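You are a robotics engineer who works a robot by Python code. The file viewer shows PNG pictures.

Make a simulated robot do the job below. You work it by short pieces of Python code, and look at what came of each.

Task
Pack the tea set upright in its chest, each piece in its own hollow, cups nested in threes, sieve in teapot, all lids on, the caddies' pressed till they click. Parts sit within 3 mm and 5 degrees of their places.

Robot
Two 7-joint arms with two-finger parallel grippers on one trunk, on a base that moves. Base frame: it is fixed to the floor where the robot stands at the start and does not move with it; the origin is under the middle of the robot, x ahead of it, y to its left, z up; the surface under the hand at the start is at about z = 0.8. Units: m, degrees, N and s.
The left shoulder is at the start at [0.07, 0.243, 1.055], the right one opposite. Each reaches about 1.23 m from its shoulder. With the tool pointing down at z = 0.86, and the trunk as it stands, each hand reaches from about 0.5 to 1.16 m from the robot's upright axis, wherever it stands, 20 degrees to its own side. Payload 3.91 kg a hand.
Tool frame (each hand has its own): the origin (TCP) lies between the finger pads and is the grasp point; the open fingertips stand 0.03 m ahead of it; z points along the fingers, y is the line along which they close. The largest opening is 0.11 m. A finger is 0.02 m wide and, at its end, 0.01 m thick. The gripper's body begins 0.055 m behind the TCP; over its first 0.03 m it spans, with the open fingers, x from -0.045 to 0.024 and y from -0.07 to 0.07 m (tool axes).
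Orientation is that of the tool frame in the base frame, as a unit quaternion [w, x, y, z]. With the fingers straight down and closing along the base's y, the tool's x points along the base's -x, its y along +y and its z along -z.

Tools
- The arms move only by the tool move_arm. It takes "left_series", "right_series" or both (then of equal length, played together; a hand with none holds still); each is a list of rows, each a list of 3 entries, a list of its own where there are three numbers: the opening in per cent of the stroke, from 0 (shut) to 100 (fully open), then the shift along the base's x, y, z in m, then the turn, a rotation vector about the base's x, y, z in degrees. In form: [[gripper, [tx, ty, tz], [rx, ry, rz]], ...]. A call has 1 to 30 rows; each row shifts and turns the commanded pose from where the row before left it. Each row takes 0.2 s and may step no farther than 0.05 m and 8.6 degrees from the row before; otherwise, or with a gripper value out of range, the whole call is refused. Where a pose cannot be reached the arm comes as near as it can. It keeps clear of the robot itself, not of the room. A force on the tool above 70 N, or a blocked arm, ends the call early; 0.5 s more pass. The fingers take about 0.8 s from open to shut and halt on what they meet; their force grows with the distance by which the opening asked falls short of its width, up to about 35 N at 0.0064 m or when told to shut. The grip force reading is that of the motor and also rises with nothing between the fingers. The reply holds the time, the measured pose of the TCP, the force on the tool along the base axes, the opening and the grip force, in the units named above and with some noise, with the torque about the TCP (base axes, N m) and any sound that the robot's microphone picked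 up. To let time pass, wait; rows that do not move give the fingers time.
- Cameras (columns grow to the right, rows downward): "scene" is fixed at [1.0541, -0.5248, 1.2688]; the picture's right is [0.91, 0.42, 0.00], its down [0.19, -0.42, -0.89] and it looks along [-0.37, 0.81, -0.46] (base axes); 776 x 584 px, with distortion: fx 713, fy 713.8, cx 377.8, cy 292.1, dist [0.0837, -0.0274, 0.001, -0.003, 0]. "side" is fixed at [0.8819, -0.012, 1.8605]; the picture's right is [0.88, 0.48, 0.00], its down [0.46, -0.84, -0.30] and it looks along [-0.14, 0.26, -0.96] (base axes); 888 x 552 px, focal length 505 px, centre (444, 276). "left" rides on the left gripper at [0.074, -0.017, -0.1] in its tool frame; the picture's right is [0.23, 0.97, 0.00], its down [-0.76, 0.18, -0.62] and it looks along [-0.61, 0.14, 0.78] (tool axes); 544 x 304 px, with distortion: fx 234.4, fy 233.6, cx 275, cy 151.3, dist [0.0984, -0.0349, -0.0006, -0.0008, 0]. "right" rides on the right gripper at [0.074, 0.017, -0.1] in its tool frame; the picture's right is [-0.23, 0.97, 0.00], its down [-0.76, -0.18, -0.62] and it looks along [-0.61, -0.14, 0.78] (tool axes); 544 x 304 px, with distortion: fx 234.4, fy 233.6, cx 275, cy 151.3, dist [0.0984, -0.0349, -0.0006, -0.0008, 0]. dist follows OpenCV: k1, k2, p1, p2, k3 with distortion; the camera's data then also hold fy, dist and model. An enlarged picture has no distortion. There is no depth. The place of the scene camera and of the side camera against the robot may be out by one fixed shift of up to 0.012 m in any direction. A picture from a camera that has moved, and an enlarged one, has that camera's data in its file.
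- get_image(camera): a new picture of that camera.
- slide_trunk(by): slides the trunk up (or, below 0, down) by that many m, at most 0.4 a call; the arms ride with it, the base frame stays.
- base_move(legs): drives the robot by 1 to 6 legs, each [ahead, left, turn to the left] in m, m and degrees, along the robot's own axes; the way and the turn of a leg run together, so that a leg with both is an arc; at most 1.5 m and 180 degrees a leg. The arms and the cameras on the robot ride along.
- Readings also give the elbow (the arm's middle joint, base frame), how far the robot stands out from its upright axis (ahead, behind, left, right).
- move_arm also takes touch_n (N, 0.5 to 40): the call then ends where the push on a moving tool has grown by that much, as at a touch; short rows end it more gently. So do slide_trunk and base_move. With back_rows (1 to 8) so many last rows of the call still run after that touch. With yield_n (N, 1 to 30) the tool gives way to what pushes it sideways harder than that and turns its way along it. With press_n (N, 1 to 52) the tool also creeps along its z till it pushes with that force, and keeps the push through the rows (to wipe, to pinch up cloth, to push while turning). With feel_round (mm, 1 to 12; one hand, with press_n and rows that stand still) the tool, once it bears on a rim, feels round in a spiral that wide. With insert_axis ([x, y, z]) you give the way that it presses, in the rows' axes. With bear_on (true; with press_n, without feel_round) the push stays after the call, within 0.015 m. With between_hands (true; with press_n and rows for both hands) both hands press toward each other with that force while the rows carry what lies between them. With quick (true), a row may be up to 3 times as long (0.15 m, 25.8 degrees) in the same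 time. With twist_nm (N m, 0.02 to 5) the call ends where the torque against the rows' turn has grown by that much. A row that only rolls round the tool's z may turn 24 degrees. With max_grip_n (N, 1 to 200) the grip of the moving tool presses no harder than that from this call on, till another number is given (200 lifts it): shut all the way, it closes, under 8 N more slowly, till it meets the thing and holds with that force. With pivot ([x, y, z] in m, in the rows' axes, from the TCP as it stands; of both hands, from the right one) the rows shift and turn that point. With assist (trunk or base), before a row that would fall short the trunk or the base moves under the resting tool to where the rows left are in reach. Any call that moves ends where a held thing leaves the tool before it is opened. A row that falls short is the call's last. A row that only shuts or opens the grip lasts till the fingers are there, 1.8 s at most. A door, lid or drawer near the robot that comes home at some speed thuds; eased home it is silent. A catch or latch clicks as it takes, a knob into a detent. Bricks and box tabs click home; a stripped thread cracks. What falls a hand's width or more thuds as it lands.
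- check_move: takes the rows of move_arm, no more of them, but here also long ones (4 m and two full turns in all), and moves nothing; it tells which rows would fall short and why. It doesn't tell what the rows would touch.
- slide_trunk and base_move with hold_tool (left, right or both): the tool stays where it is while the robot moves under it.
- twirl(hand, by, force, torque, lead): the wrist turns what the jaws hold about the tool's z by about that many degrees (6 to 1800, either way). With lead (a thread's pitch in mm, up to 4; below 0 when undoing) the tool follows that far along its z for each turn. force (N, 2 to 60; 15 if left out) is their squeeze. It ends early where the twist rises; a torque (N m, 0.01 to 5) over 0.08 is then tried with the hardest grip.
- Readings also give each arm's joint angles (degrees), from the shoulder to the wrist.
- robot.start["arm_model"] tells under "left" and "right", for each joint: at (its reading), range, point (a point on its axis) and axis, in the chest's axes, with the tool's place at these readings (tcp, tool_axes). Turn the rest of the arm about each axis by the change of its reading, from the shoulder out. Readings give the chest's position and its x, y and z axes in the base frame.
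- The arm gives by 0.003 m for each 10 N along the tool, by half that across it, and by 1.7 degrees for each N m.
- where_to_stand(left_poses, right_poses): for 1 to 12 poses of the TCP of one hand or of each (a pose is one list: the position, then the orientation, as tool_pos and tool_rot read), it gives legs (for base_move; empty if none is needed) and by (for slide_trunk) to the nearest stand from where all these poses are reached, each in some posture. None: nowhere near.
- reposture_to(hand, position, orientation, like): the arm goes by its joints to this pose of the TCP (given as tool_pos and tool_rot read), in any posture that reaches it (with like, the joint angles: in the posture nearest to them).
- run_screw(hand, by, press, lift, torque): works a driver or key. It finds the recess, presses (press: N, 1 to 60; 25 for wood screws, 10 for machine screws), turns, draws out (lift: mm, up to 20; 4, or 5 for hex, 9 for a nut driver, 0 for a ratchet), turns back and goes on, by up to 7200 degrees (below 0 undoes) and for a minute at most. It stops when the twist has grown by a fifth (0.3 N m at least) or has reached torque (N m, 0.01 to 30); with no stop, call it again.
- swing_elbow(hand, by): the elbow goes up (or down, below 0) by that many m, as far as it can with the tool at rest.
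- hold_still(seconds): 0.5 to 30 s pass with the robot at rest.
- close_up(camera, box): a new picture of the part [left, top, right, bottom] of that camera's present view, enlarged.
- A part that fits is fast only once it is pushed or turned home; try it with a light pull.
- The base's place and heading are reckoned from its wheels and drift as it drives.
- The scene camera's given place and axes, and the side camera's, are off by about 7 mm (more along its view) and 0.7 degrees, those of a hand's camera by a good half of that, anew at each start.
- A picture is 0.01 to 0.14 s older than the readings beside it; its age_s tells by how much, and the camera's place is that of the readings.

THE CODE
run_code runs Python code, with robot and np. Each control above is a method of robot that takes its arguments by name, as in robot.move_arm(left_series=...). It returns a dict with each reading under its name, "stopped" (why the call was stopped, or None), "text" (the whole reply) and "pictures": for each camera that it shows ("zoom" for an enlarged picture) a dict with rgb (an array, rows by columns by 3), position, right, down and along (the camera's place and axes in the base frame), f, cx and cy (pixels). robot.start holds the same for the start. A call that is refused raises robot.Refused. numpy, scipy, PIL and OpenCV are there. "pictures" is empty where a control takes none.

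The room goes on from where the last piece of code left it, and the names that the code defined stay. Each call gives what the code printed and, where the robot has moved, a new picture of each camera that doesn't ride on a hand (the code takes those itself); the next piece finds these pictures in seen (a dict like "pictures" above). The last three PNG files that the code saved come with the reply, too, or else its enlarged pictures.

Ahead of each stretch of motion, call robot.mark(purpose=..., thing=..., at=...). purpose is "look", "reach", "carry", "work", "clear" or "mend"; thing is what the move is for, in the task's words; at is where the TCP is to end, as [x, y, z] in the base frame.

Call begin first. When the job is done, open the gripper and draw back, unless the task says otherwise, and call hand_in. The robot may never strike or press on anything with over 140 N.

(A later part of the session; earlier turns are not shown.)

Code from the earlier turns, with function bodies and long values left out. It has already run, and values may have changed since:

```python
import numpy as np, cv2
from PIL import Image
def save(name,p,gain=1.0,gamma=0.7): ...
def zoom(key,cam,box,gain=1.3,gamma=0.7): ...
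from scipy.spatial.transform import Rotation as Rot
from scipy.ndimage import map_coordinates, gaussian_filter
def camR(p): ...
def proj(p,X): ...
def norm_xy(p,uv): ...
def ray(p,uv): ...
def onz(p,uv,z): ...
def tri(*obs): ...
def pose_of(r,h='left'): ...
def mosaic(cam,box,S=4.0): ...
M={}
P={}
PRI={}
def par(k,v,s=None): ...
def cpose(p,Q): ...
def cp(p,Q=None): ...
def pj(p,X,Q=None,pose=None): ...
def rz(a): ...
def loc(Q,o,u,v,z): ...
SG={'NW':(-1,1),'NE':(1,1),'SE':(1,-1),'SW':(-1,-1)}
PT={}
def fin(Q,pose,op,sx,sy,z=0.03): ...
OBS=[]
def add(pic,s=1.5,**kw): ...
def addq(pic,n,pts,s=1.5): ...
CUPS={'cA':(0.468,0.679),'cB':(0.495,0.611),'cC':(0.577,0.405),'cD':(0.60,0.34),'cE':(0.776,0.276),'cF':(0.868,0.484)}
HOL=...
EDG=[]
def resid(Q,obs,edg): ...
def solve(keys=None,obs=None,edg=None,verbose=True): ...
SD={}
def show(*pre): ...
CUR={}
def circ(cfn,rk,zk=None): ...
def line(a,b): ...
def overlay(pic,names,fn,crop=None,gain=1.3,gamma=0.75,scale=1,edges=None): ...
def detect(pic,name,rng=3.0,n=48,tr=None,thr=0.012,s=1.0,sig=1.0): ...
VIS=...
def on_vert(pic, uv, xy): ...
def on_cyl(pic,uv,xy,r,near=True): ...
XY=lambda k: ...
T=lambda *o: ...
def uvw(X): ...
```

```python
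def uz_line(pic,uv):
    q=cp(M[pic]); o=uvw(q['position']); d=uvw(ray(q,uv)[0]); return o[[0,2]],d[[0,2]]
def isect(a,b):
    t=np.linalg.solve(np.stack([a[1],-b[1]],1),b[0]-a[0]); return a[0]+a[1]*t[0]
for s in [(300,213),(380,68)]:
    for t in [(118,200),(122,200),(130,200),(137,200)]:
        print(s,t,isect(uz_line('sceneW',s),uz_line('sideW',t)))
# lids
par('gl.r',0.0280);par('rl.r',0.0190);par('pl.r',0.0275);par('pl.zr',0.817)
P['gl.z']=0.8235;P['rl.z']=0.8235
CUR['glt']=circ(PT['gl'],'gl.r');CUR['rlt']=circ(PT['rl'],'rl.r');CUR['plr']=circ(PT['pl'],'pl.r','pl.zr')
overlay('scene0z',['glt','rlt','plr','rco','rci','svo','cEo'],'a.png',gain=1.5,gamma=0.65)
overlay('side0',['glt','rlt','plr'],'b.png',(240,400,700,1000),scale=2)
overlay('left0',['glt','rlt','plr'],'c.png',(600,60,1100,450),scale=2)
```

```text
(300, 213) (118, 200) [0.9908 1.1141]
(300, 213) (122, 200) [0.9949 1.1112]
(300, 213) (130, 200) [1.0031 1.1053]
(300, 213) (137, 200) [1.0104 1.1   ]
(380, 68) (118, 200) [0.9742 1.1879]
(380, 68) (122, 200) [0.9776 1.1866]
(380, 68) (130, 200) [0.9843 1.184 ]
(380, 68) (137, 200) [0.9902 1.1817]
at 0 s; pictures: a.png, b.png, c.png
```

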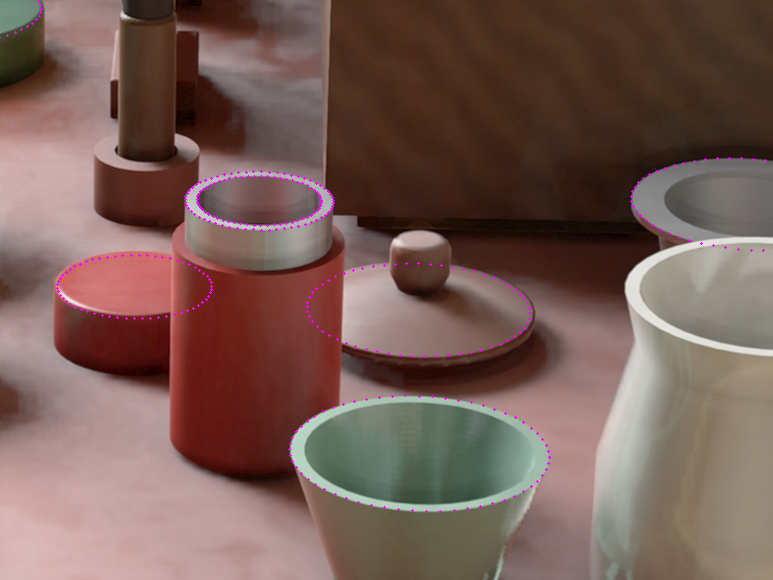

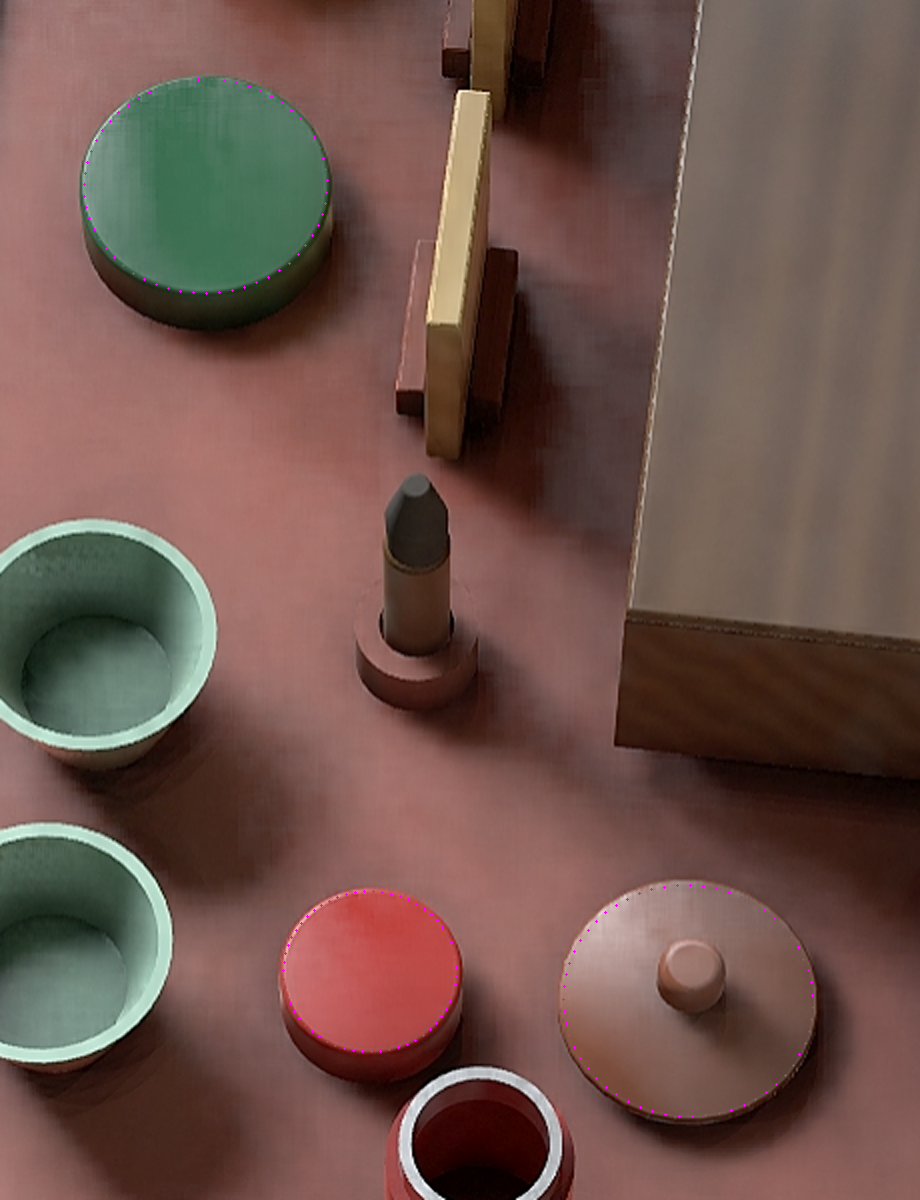

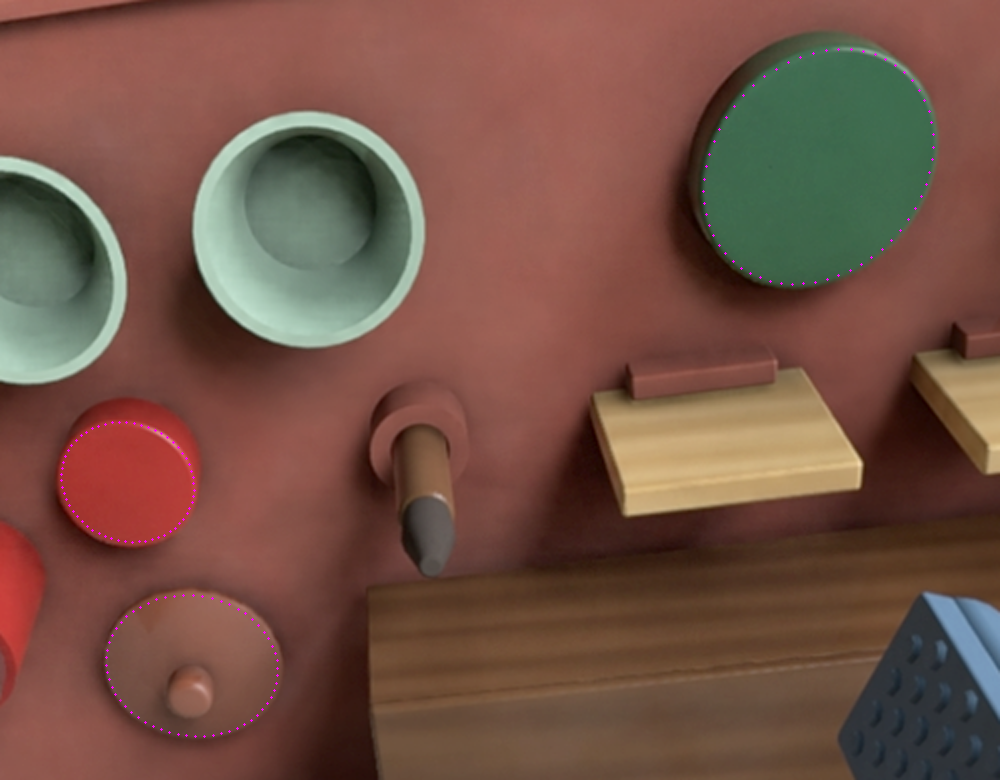

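```python
q=cp(M['sceneW']); o=uvw(q['position']); print('scene cam',o,'side cam',uvw(cp(M['sideW'])['position']))
for s in [(120,68),(122,2),(150,95),(128,288),(300,213),(540,408),(380,68),(225,5),(540,135)]:
    d=uvw(ray(q,s)[0]); print(s,'dz/du',d[2]/d[0],[ (o+d*(v-o[1])/d[1]).round(3) for v in (0.5,0.734,1.0)])
q=cp(M['sideW']); o=uvw(q['position'])
for s in [(128,5),(118,200),(105,500),(103,900),(140,5),(130,200),(120,500),(110,900),(135,300),(128,600),(112,1000),(135,372),(133,393),(355,270),(355,295)]:
    d=uvw(ray(q,s)[0]); print(s,[ (o+d*(z-o[2])/d[2]).round(3) for z in (0.8,1.0,1.2)])
M['sideR']=mosaic('side',[550,120,650,260],5); save('a.png',M['sideR'],1.3,0.7)
M['sceneR']=mosaic('scene',[520,0,776,190],3); save('b.png',M['sceneR'],1.6,0.7)
M['sideAll']=mosaic('side',[560,0,888,552],2); save('c.png',M['sideAll'],1.2,0.8)
```

```text
scene cam [ 0.7924 -0.8578  1.2577] side cam [ 0.8253 -0.3279  1.8496]
(120, 68) dz/du -0.7343874353270131 [array([1.045, 0.5  , 1.072]), array([1.089, 0.734, 1.04 ]), array([1.138, 1.   , 1.004])]
(122, 2) dz/du -0.5258310777036856 [array([1.041, 0.5  , 1.127]), array([1.083, 0.734, 1.105]), array([1.132, 1.   , 1.079])]
(150, 95) dz/du -0.7395768133848969 [array([1.075, 0.5  , 1.049]), array([1.123, 0.734, 1.013]), array([1.178, 1.   , 0.972])]
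(128, 288) dz/du -1.3645467503973736 [array([1.075, 0.5  , 0.872]), array([1.124, 0.734, 0.805]), array([1.18 , 1.   , 0.729])]
(300, 213) dz/du -0.7234710959701977 [array([1.225, 0.5  , 0.945]), array([1.3  , 0.734, 0.891]), array([1.385, 1.   , 0.829])]
(540, 408) dz/du -0.7197259670794884 [array([1.489, 0.5  , 0.756]), array([1.609, 0.734, 0.67 ]), array([1.745, 1.   , 0.572])]
(380, 68) dz/du -0.3839658120840537 [array([1.273, 0.5  , 1.073]), array([1.356, 0.734, 1.041]), array([1.45 , 1.   , 1.005])]
(225, 5) dz/du -0.3932396597395234 [array([1.13 , 0.5  , 1.125]), array([1.188, 0.734, 1.102]), array([1.254, 1.   , 1.076])]
(540, 135) dz/du -0.38117429195524954 [array([1.426, 0.5  , 1.016]), array([1.535, 0.734, 0.975]), array([1.659, 1.   , 0.927])]
(128, 5) [array([1.063, 0.77 , 0.8  ]), array([1.018, 0.56 , 1.   ]), array([0.972, 0.351, 1.2  ])]
(118, 200) [array([1.061, 0.471, 0.8  ]), array([1.016, 0.319, 1.   ]), array([0.971, 0.167, 1.2  ])]
(105, 500) [array([1.062, 0.082, 0.8  ]), array([1.017, 0.004, 1.   ]), array([ 0.972, -0.074,  1.2  ])]
(103, 900) [array([ 1.078, -0.337,  0.8  ]), array([ 1.03 , -0.335,  1.   ]), array([ 0.982, -0.333,  1.2  ])]
(140, 5) [array([1.078, 0.771, 0.8  ]), array([1.03 , 0.562, 1.   ]), array([0.982, 0.352, 1.2  ])]
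(130, 200) [array([1.076, 0.473, 0.8  ]), array([1.028, 0.32 , 1.   ]), array([0.98 , 0.168, 1.2  ])]
(120, 500) [array([1.079, 0.084, 0.8  ]), array([1.03 , 0.005, 1.   ]), array([ 0.982, -0.073,  1.2  ])]
(110, 900) [array([ 1.085, -0.336,  0.8  ]), array([ 1.035, -0.334,  1.   ]), array([ 0.986, -0.333,  1.2  ])]
(135, 300) [array([1.087, 0.336, 0.8  ]), array([1.037, 0.209, 1.   ]), array([0.987, 0.083, 1.2  ])]
(128, 600) [array([ 1.092, -0.029,  0.8  ]), array([ 1.041, -0.086,  1.   ]), array([ 0.99 , -0.143,  1.2  ])]
(112, 1000) [array([ 1.091, -0.426,  0.8  ]), array([ 1.04 , -0.407,  1.   ]), array([ 0.989, -0.389,  1.2  ])]
(135, 372) [array([1.09 , 0.242, 0.8  ]), array([1.039, 0.133, 1.   ]), array([0.989, 0.025, 1.2  ])]
(133, 393) [array([1.088, 0.215, 0.8  ]), array([1.038, 0.112, 1.   ]), array([0.988, 0.008, 1.2  ])]
(355, 270) [array([1.344, 0.406, 0.8  ]), array([1.245, 0.266, 1.   ]), array([1.147, 0.126, 1.2  ])]
(355, 295) [array([1.343, 0.372, 0.8  ]), array([1.245, 0.239, 1.   ]), array([1.146, 0.105, 1.2  ])]
at 0 s; pictures: a.png, b.png, c.png
```

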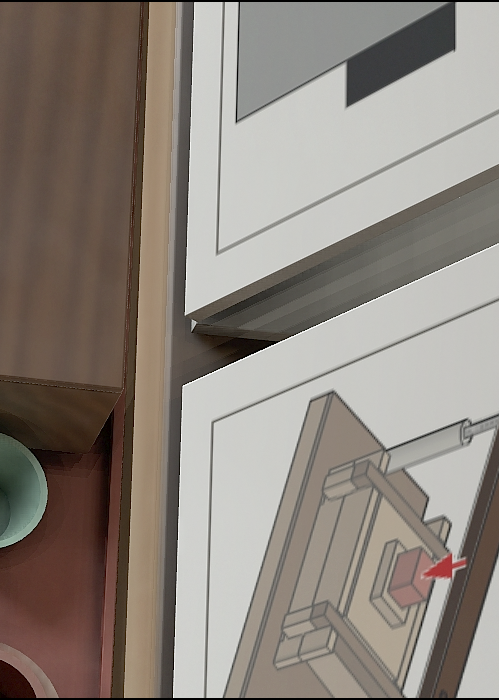

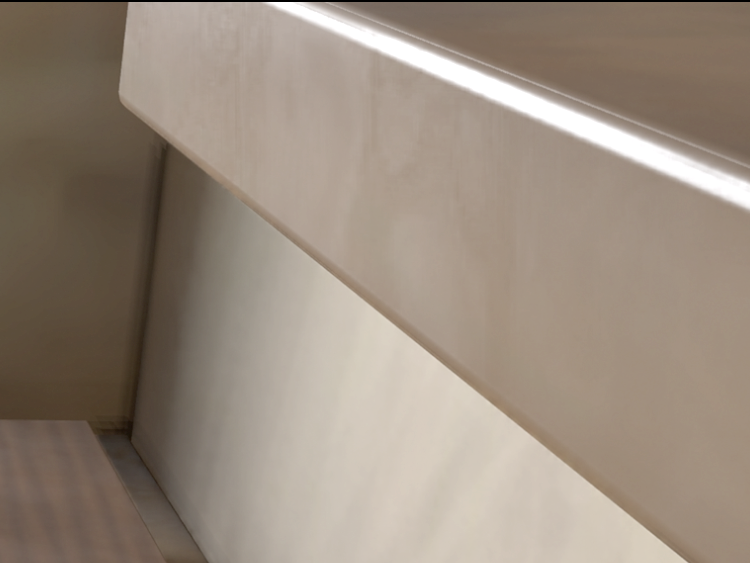

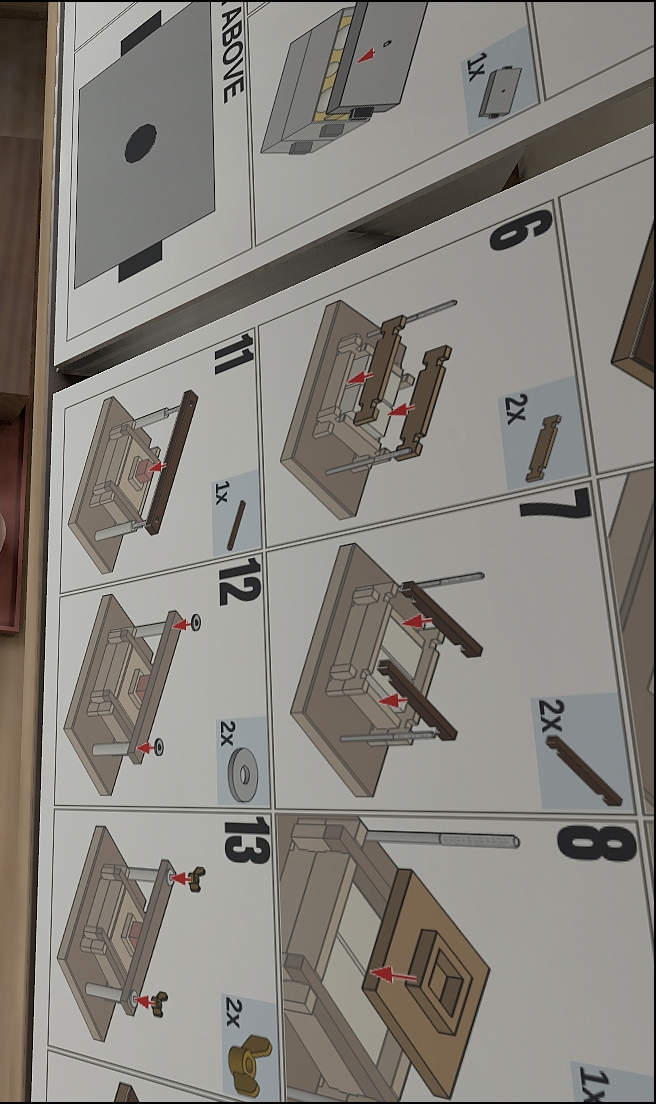

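```python
R21=rz(np.radians(21.3))
def xyz(U): return np.array(U,float)@R21.T
M['rightAll']=mosaic('right',[0,0,544,304],2); M['leftAll']=mosaic('left',[0,0,544,304],2)
for k,s in [('rightAll','right0'),('leftAll','left0')]: M[k]['shot']=s
def uline(u,z,v0=-1.5,v1=0.73): return line(lambda Q:xyz([u,v0,z]),lambda Q:xyz([u,v1,z]))
for k,fn in [('rightAll','a.png'),('leftAll','b.png')]:
    im=overlay(k,[],None,gain=1.1,gamma=0.9)
    for (u,z),col in [((0.991,1.114),(255,0,0)),((1.089,1.04),(0,0,255)),((1.125,0.8),(0,255,0))]:
        X=xyz([[u,v,z] for v in np.arange(-1.2,0.74,0.02)])
        for (a,b),x in zip(pj(M[k],X,P),X):
            if abs(a)<3000 and abs(b)<3000 and (x-M[k]['position'])@M[k]['along']>0.05: cv2.circle(im,(int(a),int(b)),2,col,-1)
    Image.fromarray(im).save(fn)
```

```text
at 0 s; pictures: a.png, b.png
```

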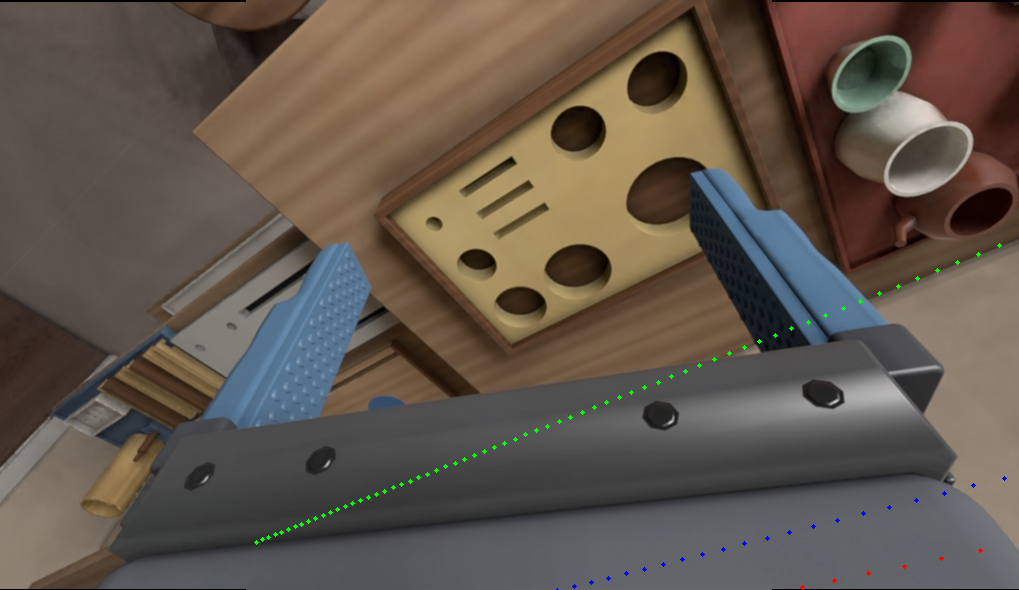

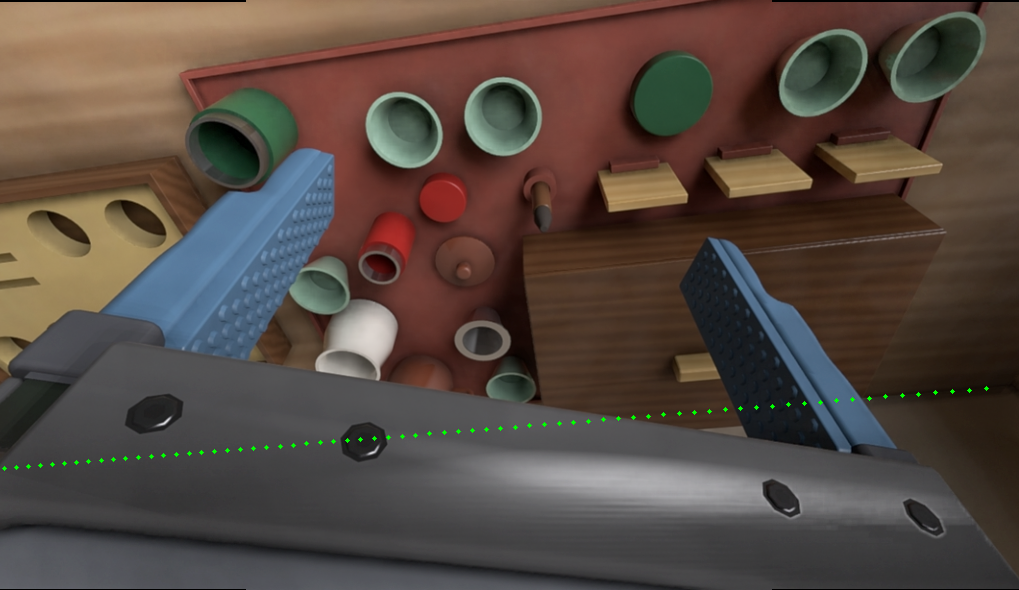

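```python
from scipy.spatial.transform import Slerp
A0=21.3
def ori(psi,tilt=0.0):
    # psi: direction of the closing axis from the table's u axis; tilt>0 leans the wrist to the camera side
    a=np.radians(psi+A0); y=np.array([np.cos(a),np.sin(a),0]); z=np.array([0,0,-1.0]); x=np.cross(y,z)
    t=np.radians(tilt); z2=z*np.cos(t)-x*np.sin(t); x2=np.cross(y,z2)
    return Rot.from_matrix(np.stack([x2,y,z2],1))
LAST=dict(robot.start); GR={'left':100.0,'right':100.0}; LOG=[]
def cur(h='left'): return pose_of(LAST,h)
def brief(r,h='left'):
    p,R=pose_of(r,h); m=R.as_matrix(); y=m[:,1]
    print(f"t={r['time_s']} stop={r['stopped']} pos={p} uvz={uvw(p)} psi={np.degrees(np.arctan2(y[1],y[0]))-A0:.2f} zax={uvw(m[:,2])} F={r[h+'_wrist_force']} T={r[h+'_torque']} open={r[h+'_opening']} grip={r[h+'_grip_force']} j={r[h+'_joint angles']} elbow={uvw(r[h+'_elbow'])}")
    known=('time_s','left_','right_','trunk','robot x','stands','chest')
    for l in r['text'].split('\n'):
        if l.strip() and not l.startswith(known): print('   |',l)
def rounded(pts,rad):
    pts=[np.array(p,float) for p in pts]; out=[pts[0]]
    for i in range(1,len(pts)-1):
        a,b,c=pts[i-1],pts[i],pts[i+1]; r=rad[i-1] if hasattr(rad,'__len__') else rad
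        r=r if hasattr(r,'__len__') else (r,r)
        la,lc=np.linalg.norm(a-b),np.linalg.norm(c-b)
        p=b+(a-b)/la*min(r[0],la*(1 if i==1 else 0.5)); q=b+(c-b)/lc*min(r[1],lc*(1 if i==len(pts)-2 else 0.5))
        for t in np.linspace(0,1,30): out.append((1-t)**2*p+2*t*(1-t)*b+t*t*q)
    out.append(pts[-1]); out=np.array(out); s=np.r_[0,np.cumsum(np.linalg.norm(np.diff(out,axis=0),axis=1))]
    return out,s
def sstep(x): x=np.clip(x,0,1); return x*x*(3-2*x)
def plan(pts,R1,g1=None,h='left',rad=0.06,vmax=0.046,acc=0.012,v0=0.0,v1=0.0,rwin=(0.03,0.03),gwin=None,n=None,start=None):
    p0,R0=start or cur(h); g0=GR[h]; g1=g0 if g1 is None else g1
    path,s=rounded([p0]+list(pts),rad); L=s[-1]; rv=(R1*R0.inv()).as_rotvec(); ang=np.degrees(np.linalg.norm(rv))
    ss=np.linspace(0,L,1500); a,b=min(rwin[0],L*0.3),L-min(rwin[1],L*0.3)
    fr=lambda x: 0.5*sstep((x-a)/(b-a))+0.5*np.clip((x-a)/(b-a),0,1)
    v=np.minimum(vmax,np.minimum(np.sqrt(v0**2+2*acc*(ss+1e-5)),np.sqrt(v1**2+2*acc*0.7*(L-ss+1e-5))))
    v=np.minimum(v,8.0/np.maximum(np.gradient(fr(ss),ss)*ang,1e-9))
    for i in range(1,len(v)): v[i]=min(v[i],np.sqrt(v[i-1]**2+2*acc*(ss[1])))
    for i in range(len(v)-2,-1,-1): v[i]=min(v[i],np.sqrt(v[i+1]**2+2*acc*(ss[1])))
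    T=np.r_[0,np.cumsum(np.diff(ss)/(0.5*(v[1:]+v[:-1])))]; N=n or int(np.ceil(T[-1]))
    sk=np.interp(np.linspace(0,T[-1],N+1),T,ss)
    ps=np.stack([np.interp(sk,s,path[:,i]) for i in range(3)],1); f=fr(sk); f[0]=0;f[-1]=1
    gw=gwin or (a,b); gs=g0+(g1-g0)*np.clip((sk-gw[0])/max(gw[1]-gw[0],1e-6),0,1)
    # open in one go rather than in tiny steps
    if abs(g1-g0)>0 : 
        k=int(np.argmax(sk>=gw[0])); gs[:]=g0; step=max(abs(g1-g0)/max(1,np.sum((sk>=gw[0])&(sk<=gw[1]))),6.0)
        for i in range(max(k,1),N+1):
            d=g1-gs[i-1]; gs[i]=g1 if abs(d)<step*1.5 else gs[i-1]+np.sign(d)*step
        gs[-1]=g1
    rows=[[float(round(gs[i+1],2)),[float(x) for x in ps[i+1]-ps[i]],[float(x) for x in np.degrees(rv*(f[i+1]-f[i]))]] for i in range(N)]
    return dict(rows=rows,ps=ps,Rs=[Rot.from_rotvec(rv*x)*R0 for x in f],gs=gs,h=h)
def move(rows,h='left',quiet=False,**kw):
    global LAST
    r=robot.move_arm(**{h+'_series':rows},**kw); LAST=r; GR[h]=rows[-1][0]; LOG.append(r['text'])
    if not quiet: brief(r,h)
    return r
# ---- clearance model (table frame u,v,z)
def boxpts(x,y,z,d=0.003):
    g=[np.linspace(a,b,max(2,int((b-a)/d)+1)) for a,b in (x,y,z)]; G=np.stack(np.meshgrid(*g,indexing='ij'),-1)
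    m=np.ones(G.shape[:3],bool); m[1:-1,1:-1,1:-1]=False; return G[m]
_f=np.vstack([boxpts((-0.01,0.01),(0,0.0105),(0.007,0.03),0.002),boxpts((-0.0105,0.0105),(0,0.017),(-0.042,0.007)),boxpts((-0.013,0.013),(0,0.022),(-0.056,-0.042))])
_sp=np.random.RandomState(0).randn(600,3);_sp/=np.linalg.norm(_sp,axis=1,keepdims=True)
_b=np.vstack([boxpts((-0.045,0.024),(-0.07,0.07),(-0.085,-0.055),0.006),boxpts((-0.05,0.04),(-0.06,0.06),(-0.125,-0.085),0.008),_sp*0.03+[0.074,-0.017,-0.1],_sp*0.047+[0,0,-0.19],_sp*0.045+[0,0,-0.15]])
def handpts(op): return np.vstack([_f+[0,op/2,0],_f*[1,-1,1]-[0,op/2,0],_b])
FL=0.8087
PROF={'cup':[(0,.017),(.036,.028)],'jug':[(0,.0335),(.025,.035),(.04,.033),(.057,.0285),(.07,.031)],'pot':[(0,.034),(.012,.039),(.03,.0395),(.043,.0375),(.058,.028)],'sv':[(0,.018),(.033,.0225),(.034,.0285),(.036,.0285)],'pl':[(0,.02),(.005,.02),(.006,.028),(.008,.028),(.014,.007),(.027,.007)],'rc':[(0,.0197),(.052,.0197),(.0521,.017),(.062,.017)],'gc':[(0,.0287),(.052,.0287),(.0521,.026),(.062,.026)],'rl':[(0,.0197),(.0148,.0197)],'gl':[(0,.0287),(.0148,.0287)],'br':[(0,.007),(.066,.007),(.08,.003)],'brs':[(0,.014),(.014,.014)]}
W={}
def setobj(k,kind,U): W[k]=('rev',np.array(U,float),np.array(PROF[kind]))
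def setbox(k,u,v,z): W[k]=('box',np.array([u[0],v[0],z[0]]),np.array([u[1],v[1],z[1]]))
def U_(k): return uvw(PT[k](P))
for k in CUPS: setobj(k,'cup',[*U_(k)[:2],FL])
for k in ['jug','pot','sv','pl','rc','gc','rl','gl','br']: setobj(k,k,[*U_(k)[:2],FL])
setobj('brs','brs',[*U_('br')[:2],FL])
def potarms(c): setbox('handle',(c[0]-.005,c[0]+.005),(c[1]+.03,c[1]+.068),(FL+.012,FL+.056)); setbox('spout',(c[0]-.007,c[0]+.007),(c[1]-.066,c[1]-.03),(FL+.02,FL+.058))
potarms(U_('pot'))
for i in (1,2,3):
    c=uvw([P[f'co{i}.x'],P[f'co{i}.y'],0]); print('co',c); setbox(f'co{i}',(c[0]-.0036,c[0]+.0036),(c[1]-.0295,c[1]+.0295),(FL,0.868)); setbox(f'cos{i}',(c[0]-.013,c[0]+.013),(c[1]-.019,c[1]+.019),(FL,0.822))
c=uvw([P['lid.x'],P['lid.y'],0]); print('lid',c); setbox('lid',(c[0]-.1155,c[0]+.1155),(c[1]-.162,c[1]+.162),(FL,0.881)); setbox('lidh',(c[0]-.008,c[0]+.008),(c[1]-.034,c[1]+.034),(0.881,0.903))
c=uvw([P['ch.x'],P['ch.y'],0]); print('ch',c)
setbox('wW',(c[0]-.1151,c[0]-.1081),(c[1]-.1615,c[1]+.1615),(.8,.8407));setbox('wE',(c[0]+.1081,c[0]+.1151),(c[1]-.1615,c[1]+.1615),(.8,.8407))
setbox('wS',(c[0]-.1151,c[0]+.1151),(c[1]-.1615,c[1]-.1545),(.8,.8407));setbox('wN',(c[0]-.1151,c[0]+.1151),(c[1]+.1545,c[1]+.1615),(.8,.8407))
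setbox('foam',(c[0]-.11,c[0]+.11),(c[1]-.155,c[1]+.155),(.8,.8308)); setbox('tray',(.641,1.059),(-.071,.51),(.7,FL))
setbox('shelf',(0.985,1.4),(-2,1),(1.112,1.6)); setbox('wall',(1.12,1.4),(-2,1),(0,1.6))
def dist(o,X):
    if o[0]=='box':
        d=np.maximum(o[1]-X,X-o[2]); return np.linalg.norm(np.maximum(d,0),axis=1)+np.minimum(d.max(1),0)
    r=np.linalg.norm(X[:,:2]-o[1][:2],axis=1); z=X[:,2]-o[1][2]; pr=o[2]
    d=np.stack([r-np.interp(z,pr[:,0],pr[:,1]),np.maximum(pr[0,0]-z,z-pr[-1,0])],1); return np.linalg.norm(np.maximum(d,0),axis=1)+np.minimum(d.max(1),0)
def objpts(k):
    o=W[k]
    if o[0]=='box': return boxpts(*zip(o[1],o[2]),d=0.004 if (o[2]-o[1]).max()<0.1 else 0.008)
    z=np.linspace(0,o[2][-1,0],16); r=np.interp(z,o[2][:,0],o[2][:,1]); t=np.linspace(0,2*np.pi,40,endpoint=False)
    return np.array([[o[1][0]+b*np.cos(a),o[1][1]+b*np.sin(a),o[1][2]+zz] for zz,b in zip(z,r) for a in t])
HELD={'pts':None,'names':[],'op':None}
def attach(names,op):
    p,R=cur(); HELD.update(pts=R.inv().apply(xyz(np.vstack([objpts(k) for k in names]))-p),names=list(names),op=op)
def detach(): HELD.update(pts=None,names=[],op=None)
def clear(pl,lim=0.012,skip=()):
    res={}
    for i in range(len(pl['ps'])-1):
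        for f in (0.34,0.67,1.0):
            p=pl['ps'][i]*(1-f)+pl['ps'][i+1]*f; R=pl['Rs'][i+1 if f>0.5 else i]; op=HELD['op'] or pl['gs'][i+1 if f>0.9 else i]*0.0011
            for tag,pts in (('hand',handpts(op)),('held',HELD['pts'])):
                if pts is None: continue
                X=uvw(R.apply(pts)+p)
                for k,o in W.items():
                    if k in HELD['names'] or k in skip: continue
                    d=dist(o,X).min()
                    if d<res.get((tag,k),(lim if k not in('shelf','wall') else 0.05,))[0]: res[(tag,k)]=(d,i+1)
    print(len(pl['rows']),'rows; near:',', '.join(f"{t}-{k} {d*1000:.1f}@{i}" for (t,k),(d,i) in res.items()))
    return res
cC=U_('cC')
pl=plan([xyz([cC[0],cC[1],0.99]),xyz([cC[0],cC[1],0.895])],ori(52),64,rad=0.08)
clear(pl)
pr=plan([xyz([0.46,-0.50,1.07])],ori(90+30,48),h='right',rwin=(0,0)); print(len(pr['rows']))
N=max(len(pl['rows']),len(pr['rows']))
pl=plan([xyz([cC[0],cC[1],0.99]),xyz([cC[0],cC[1],0.895])],ori(52),64,rad=0.08,n=N); pr=plan([xyz([0.46,-0.50,1.07])],ori(120,48),h='right',rwin=(0,0),n=N)
print(robot.check_move(left_series=pl['rows'],right_series=pr['rows'])['text'])
```

```text
co [0.7657 0.2686 0.    ]
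co [0.7659 0.3583 0.    ]
co [0.7662 0.4482 0.    ]
lid [0.9282 0.3301 0.    ]
ch [ 0.8176 -0.2775  0.    ]
10 rows; near: 
14
right hand would fall short: row 12, 13 (row 12: joint 7 at its end (1 is at the shoulder); short by 0.004 m and 1.0 degrees; another posture of the arm reaches the last pose; with assist the robot looks for a place from which the rows are in reach)
at 0 s; pictures: scene, side
```

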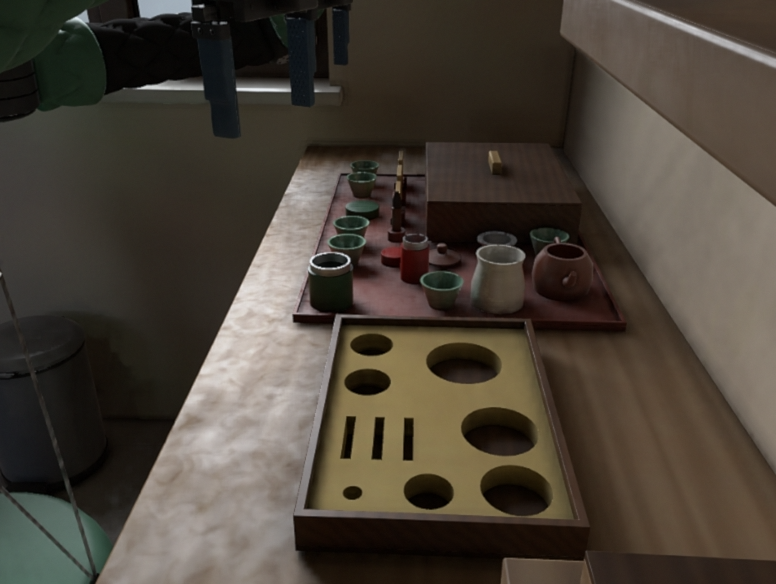

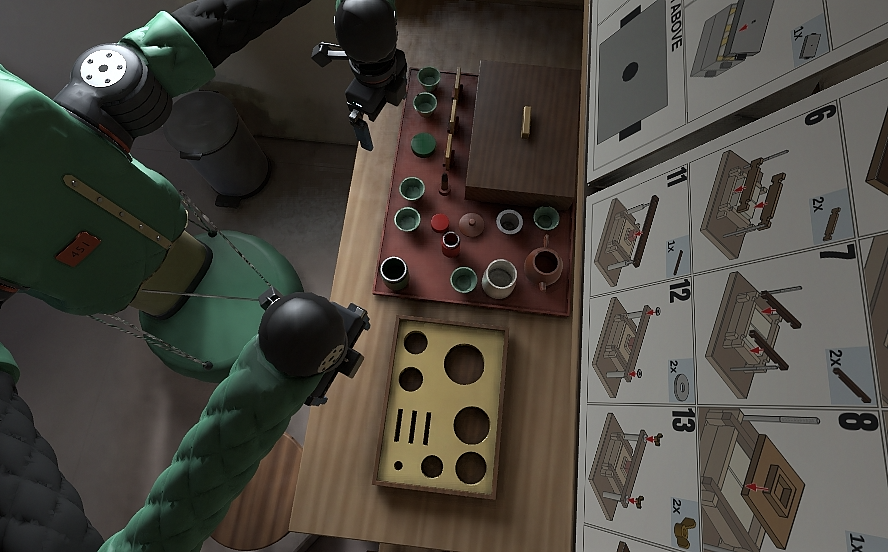

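```python
pr=plan([xyz([0.46,-0.47,1.07])],ori(100,48),h='right',rwin=(0,0)); N=len(pr['rows'])
pl=plan([xyz([cC[0],cC[1],0.99]),xyz([cC[0],cC[1],0.895])],ori(52),64,rad=0.08,n=N)
print(N,robot.check_move(left_series=pl['rows'],right_series=pr['rows'])['text'])
def chk(seq):
    p,R=cur(); rows=[]
    for U,Rn in seq:
        X=xyz(U); rows.append([GR['left'],[float(x) for x in X-p],[float(x) for x in np.degrees((Rn*R.inv()).as_rotvec())]]); p,R=X,Rn
    d=xyz([0.46,-0.47,1.07])-cur('right')[0]
    rr=[[100,[float(x) for x in d],[0,0,0]]]+[[100,[0,0,0],[0,0,0]]]*(len(rows)-1)
    print(robot.check_move(left_series=rows,right_series=rr)['text'])
chk([([.696,.168,.87],ori(52)),([.748,-.166,.95],ori(52)),([.904,-.016,.89],ori(0)),([.877,-.313,.95],ori(0)),([.987,.03,.865],ori(45,20)),([.85,-.198,.95],ori(45,20)),([.915,.114,.87],ori(0)),([.987,.123,.86],ori(-35,-20)),([.748,-.24,.86],ori(-55,-20))])
chk([([.696,.463,.87],ori(52)),([.686,-.028,.88],ori(0)),([.8835,-.391,.87],ori(0)),([.766,.448,.88],ori(0)),([.746,-.402,.88],ori(0)),([.928,.33,.91],ori(0)),([.8176,-.2775,1.02],ori(0))])
```

```text
13 every row is in reach
every row is in reach
Traceback (most recent call last):
  File "code16", line 13, in <module>
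    chk([([.696,.463,.87],ori(52)),([.686,-.028,.88],ori(0)),([.8835,-.391,.87],ori(0)),([.766,.448,.88],ori(0)),([.746,-.402,.88],ori(0)),([.928,.33,.91],ori(0)),([.8176,-.2775,1.02],ori(0))])
    ~~~^^^^^^^^^^^^^^^^^^^^^^^^^^^^^^^^^^^^^^^^^^^^^^^^^^^^^^^^^^^^^^^^^^^^^^^^^^^^^^^^^^^^^^^^^^^^^^^^^^^^^^^^^^^^^^^^^^^^^^^^^^^^^^^^^^^^^^^^^^^^^^^^^^^^^^^^^^^^^^^^^^^^^^^^^^^^^^^^^^^^^^^^^^
  File "code16", line 11, in chk
    print(robot.check_move(left_series=rows,right_series=rr)['text'])
          ~~~~~~~~~~~~~~~~^^^^^^^^^^^^^^^^^^^^^^^^^^^^^^^^^^
Refused: row 7 goes too far
at 0 s; pictures: scene, side
```

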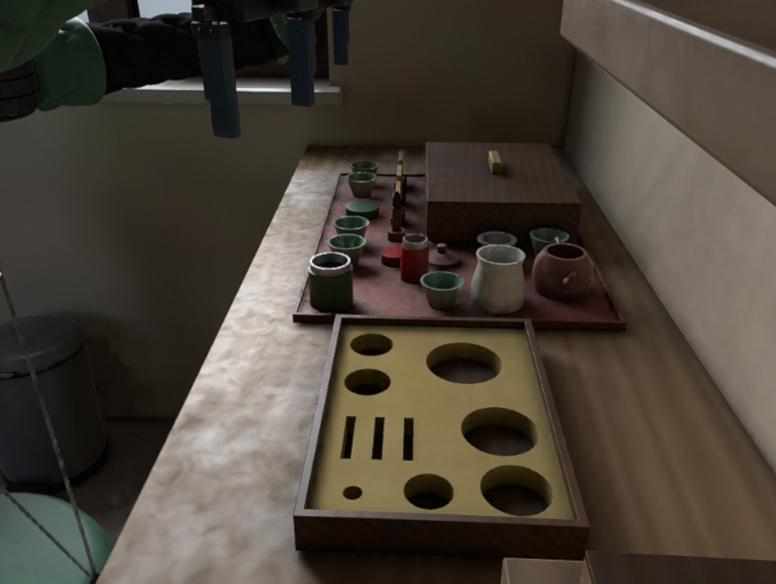

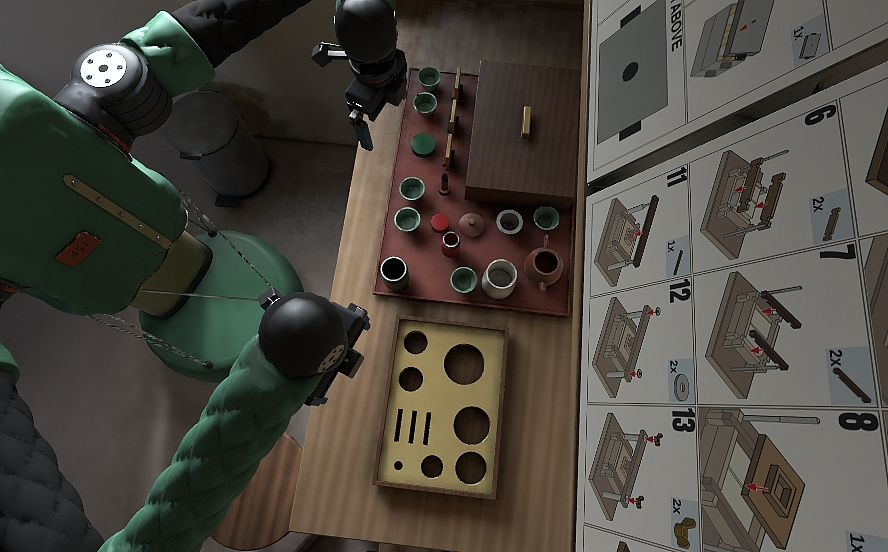

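```python
chk([([.696,.463,.87],ori(52)),([.686,-.028,.88],ori(0)),([.8835,-.391,.87],ori(0)),([.766,.448,.88],ori(0)),([.746,-.402,.88],ori(0))])
def mark(purpose,thing,X): robot.mark(purpose=purpose,thing=thing,at=[float(round(x,4)) for x in X])
mark('reach','first cup',xyz([cC[0],cC[1],0.868]))
r=robot.move_arm(left_series=pl['rows'],right_series=pr['rows']); LAST=r; GR['left']=64
print(r['text']); brief(r); brief(r,'right'); print(pl['ps'][-1],pr['ps'][-1])
def shot(key,cam,box,S=3):
    m=mosaic(cam,box,S); M[key]=m
    if cam in('left','right'):
        m['shot']=key
        for i in range(3): par(f'{key}.t{i}',0,0.0003); par(f'{key}.r{i}',0,np.radians(0.06))
    return m
shot('L1','left',[0,0,544,235],3); shot('R1','right',[0,0,544,235],3); POSE={'1':LAST}
allc=[k for k in CUR]
overlay('L1',[k+'o' for k in list(CUPS)+['jug','pot','sv','rc','gc']]+['rlt','plr'],'a.png',gain=1.1,gamma=0.9)
overlay('R1',[k+'o' for k in list(CUPS)+['jug','pot','sv','rc','gc']]+list(HOL)+[uline(0.991,1.114,-0.9,0.2),uline(0.991,1.181,-0.9,0.2),uline(1.125,0.8,-0.9,0.7)],'b.png',gain=1.1,gamma=0.9)
```

```text
every row is in reach
time_s: 3.8
left_tool_pos: [0.5839, 0.4083, 0.896]
left_tool_rot: [0.0, 0.145, 0.989, -0.001]
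left_wrist_force: [-0.1, -0.6, 0.6]
left_torque: [-0.01, -0.01, 0.03]
left_opening: 0.0701
left_grip_force: 0.0
left_joint angles: [71.2, 76.2, -64.9, 126.5, 90.3, -97.8, 32.5]
left_elbow: [0.2261, 0.757, 1.0174]
right_tool_pos: [0.6, -0.2709, 1.0712]
right_tool_rot: [0.39, -0.246, 0.88, 0.112]
right_wrist_force: [0.0, -1.0, 0.3]
right_torque: [-0.02, 0.0, 0.02]
right_opening: 0.1097
right_grip_force: 0.0
right_joint angles: [91.0, 77.0, -69.7, 138.4, -99.9, 62.8, -144.5]
right_elbow: [0.2243, -0.7604, 1.0734]
left joints allow a turn about the tool's z of: [200.0, -140.0]
right joints allow a turn about the tool's z of: [310.0, -20.0]
trunk travel left (down, up): [-0.5, 0.44]
robot x, y, heading: [-0.0012, 0.0013, -0.1]
stands out: [0.658, 0.27, 0.849, 0.846]
chest position: [0.0068, 0.0, 1.056]
chest axes: [[1.0, -0.0001, -0.0062], [0.0001, 1.0, -0.0003], [0.0062, 0.0003, 1.0]]
t=3.8 stop=None pos=[0.5839 0.4083 0.896 ] uvz=[0.6923 0.1683 0.896 ] psi=52.02 zax=[-0.001  -0.0017 -1.    ] F=[-0.1, -0.6, 0.6] T=[-0.01, -0.01, 0.03] open=0.0701 grip=0.0 j=[71.2, 76.2, -64.9, 126.5, 90.3, -97.8, 32.5] elbow=[0.4856 0.6232 1.0174]
   | left joints allow a turn about the tool's z of: [200.0, -140.0]
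   | right joints allow a turn about the tool's z of: [310.0, -20.0]
t=3.8 stop=None pos=[ 0.6    -0.2709  1.0712] uvz=[ 0.4606 -0.4703  1.0712] psi=100.07 zax=[ 0.7298  0.1332 -0.6706] F=[0.0, -1.0, 0.3] T=[-0.02, 0.0, 0.02] open=0.1097 grip=0.0 j=[91.0, 77.0, -69.7, 138.4, -99.9, 62.8, -144.5] elbow=[-0.0672 -0.7899  1.0734]
   | left joints allow a turn about the tool's z of: [200.0, -140.0]
   | right joints allow a turn about the tool's z of: [310.0, -20.0]
[0.5871 0.409  0.895 ] [ 0.5993 -0.2708  1.07  ]
at 4 s; pictures: scene, side, a.png, b.png
```

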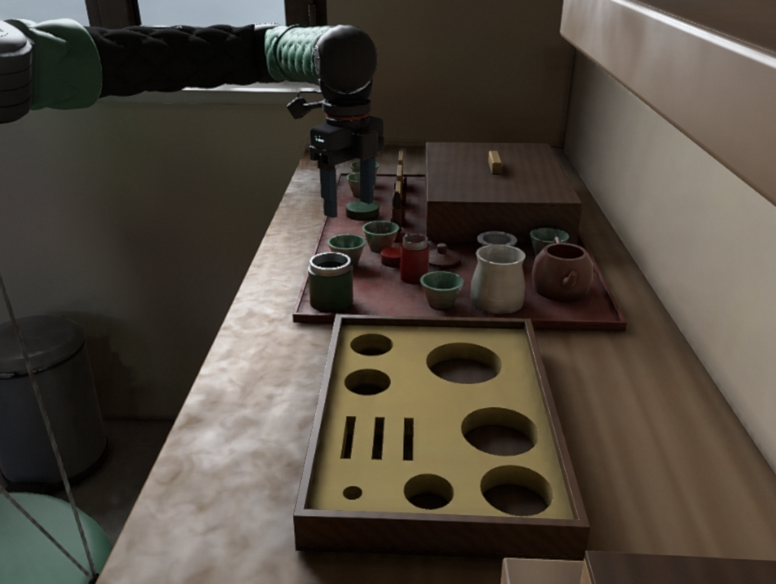

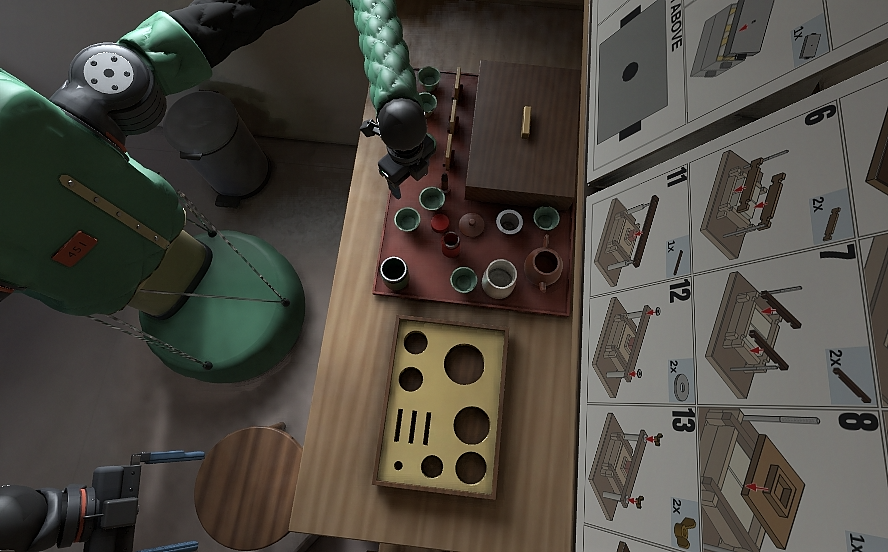

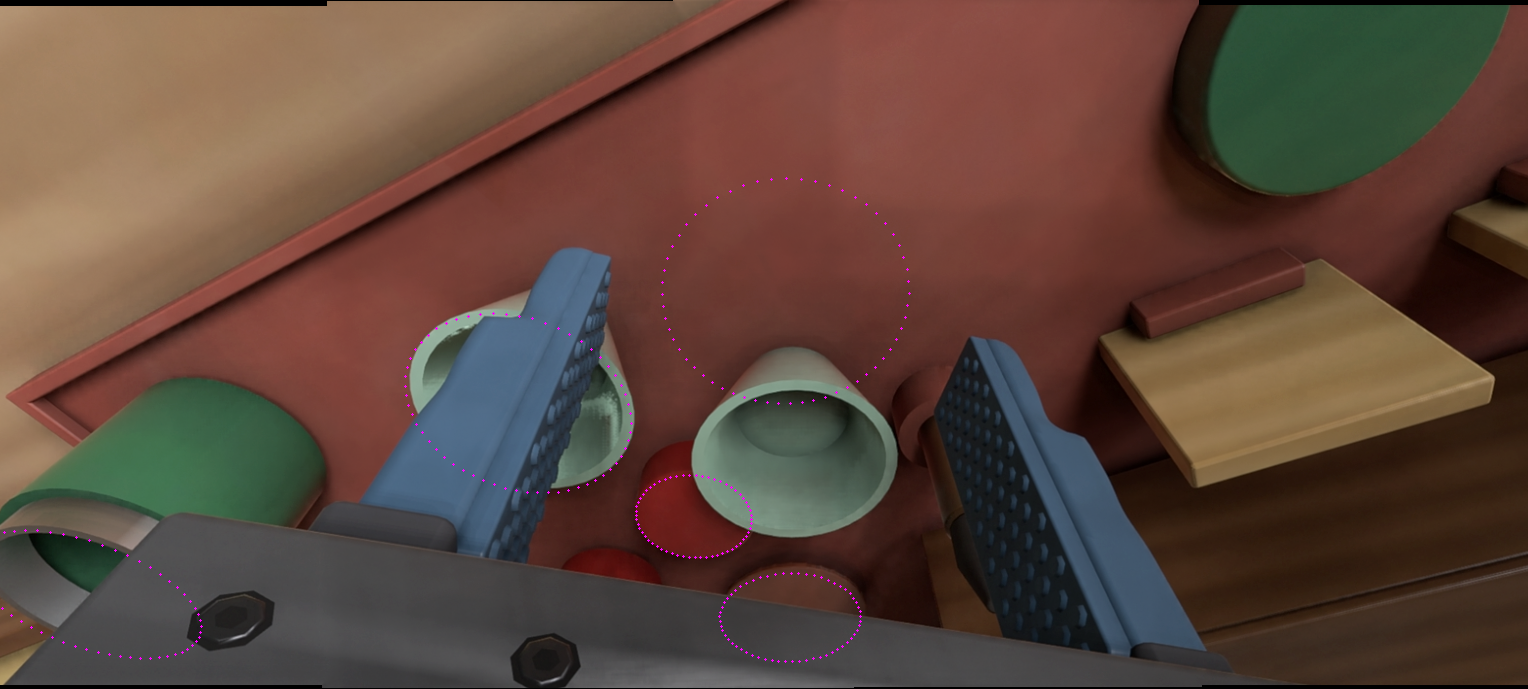

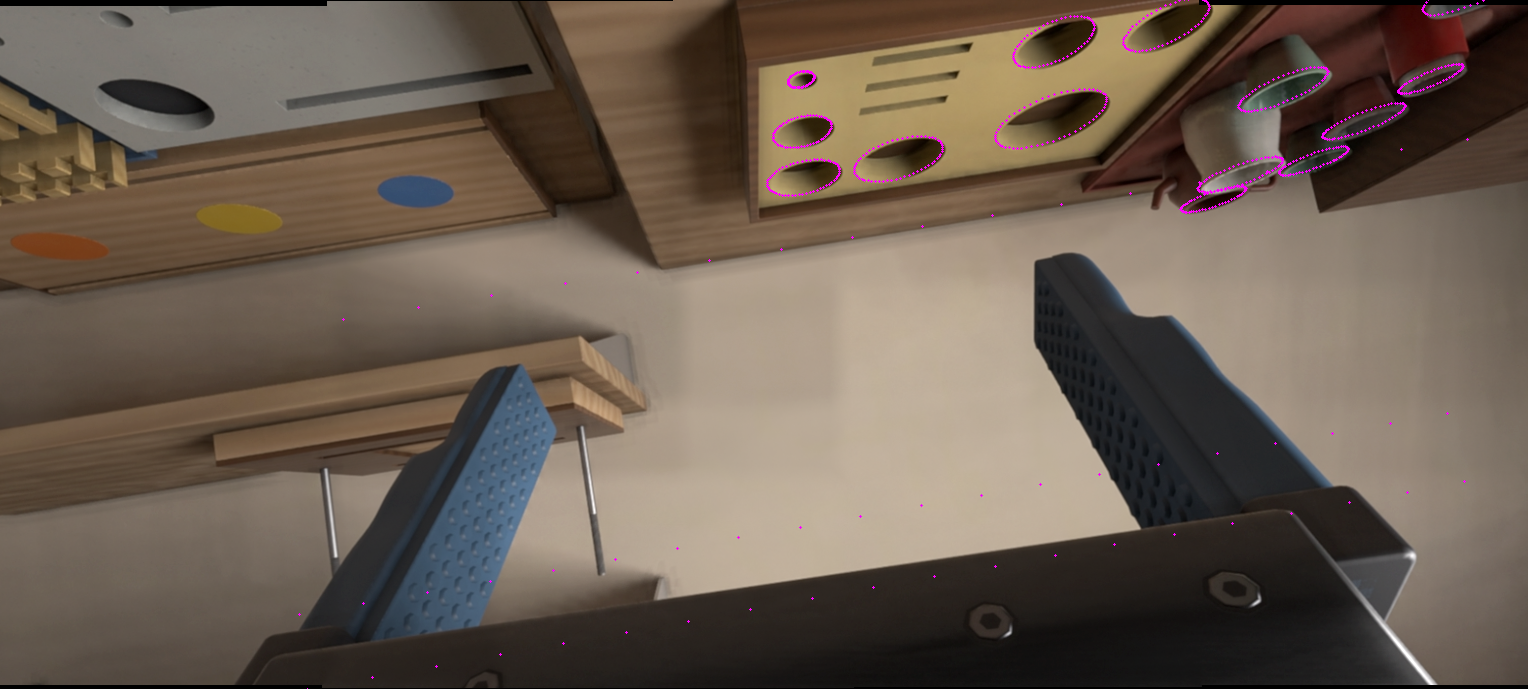

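```python
shot('R1all','right',[0,0,544,304],2); M['R1all']['shot']='R1'
q=cp(M['R1']); o=uvw(q['position']); print(o)
for s in [(660,580),(660,598),(590,340),(645,410),(1000,555),(1290,505),(1500,685)]:
    d=uvw(ray(q,s)[0]); print(s,[ (o+d*(u-o[0])/d[0]).round(3) for u in (0.9,0.95,1.0,1.125)])
im=overlay('R1all',[uline(u,z,-0.9,0.73) for u,z in [(0.971,1.2),(0.949,1.3),(0.926,1.4)]],'a.png',gain=1.1,gamma=0.9)
shot('scene1','scene',[280,130,640,340],4); shot('side1','side',[355,45,595,330],4)
allo=[k+'o' for k in list(CUPS)+['jug','pot','sv','rc','gc']]+['rlt','plr','glt']
overlay('scene1',allo,'b.png');overlay('side1',allo,'c.png')
```

```text
[ 0.3302 -0.475   1.0846]
(660, 580) [array([ 0.9  , -0.559,  1.133]), array([ 0.95 , -0.567,  1.137]), array([ 1.   , -0.574,  1.141]), array([ 1.125, -0.592,  1.151])]
(660, 598) [array([ 0.9  , -0.561,  1.146]), array([ 0.95 , -0.569,  1.152]), array([ 1.   , -0.576,  1.157]), array([ 1.125, -0.595,  1.171])]
(590, 340) [array([ 0.9  , -0.585,  0.931]), array([ 0.95 , -0.595,  0.918]), array([ 1.   , -0.604,  0.904]), array([ 1.125, -0.628,  0.87 ])]
(645, 410) [array([ 0.9  , -0.55 ,  0.996]), array([ 0.95 , -0.556,  0.988]), array([ 1.   , -0.563,  0.98 ]), array([ 1.125, -0.579,  0.961])]
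(1000, 555) [array([ 0.9  , -0.286,  1.16 ]), array([ 0.95 , -0.27 ,  1.167]), array([ 1.   , -0.253,  1.173]), array([ 1.125, -0.212,  1.19 ])]
(1290, 505) [array([ 0.9  , -0.042,  1.162]), array([ 0.95 , -0.004,  1.168]), array([1.   , 0.034, 1.175]), array([1.125, 0.129, 1.192])]
(1500, 685) [array([0.9  , 0.094, 1.332]), array([0.95 , 0.144, 1.354]), array([1.   , 0.194, 1.375]), array([1.125, 0.318, 1.43 ])]
at 4 s; pictures: a.png, b.png, c.png
```

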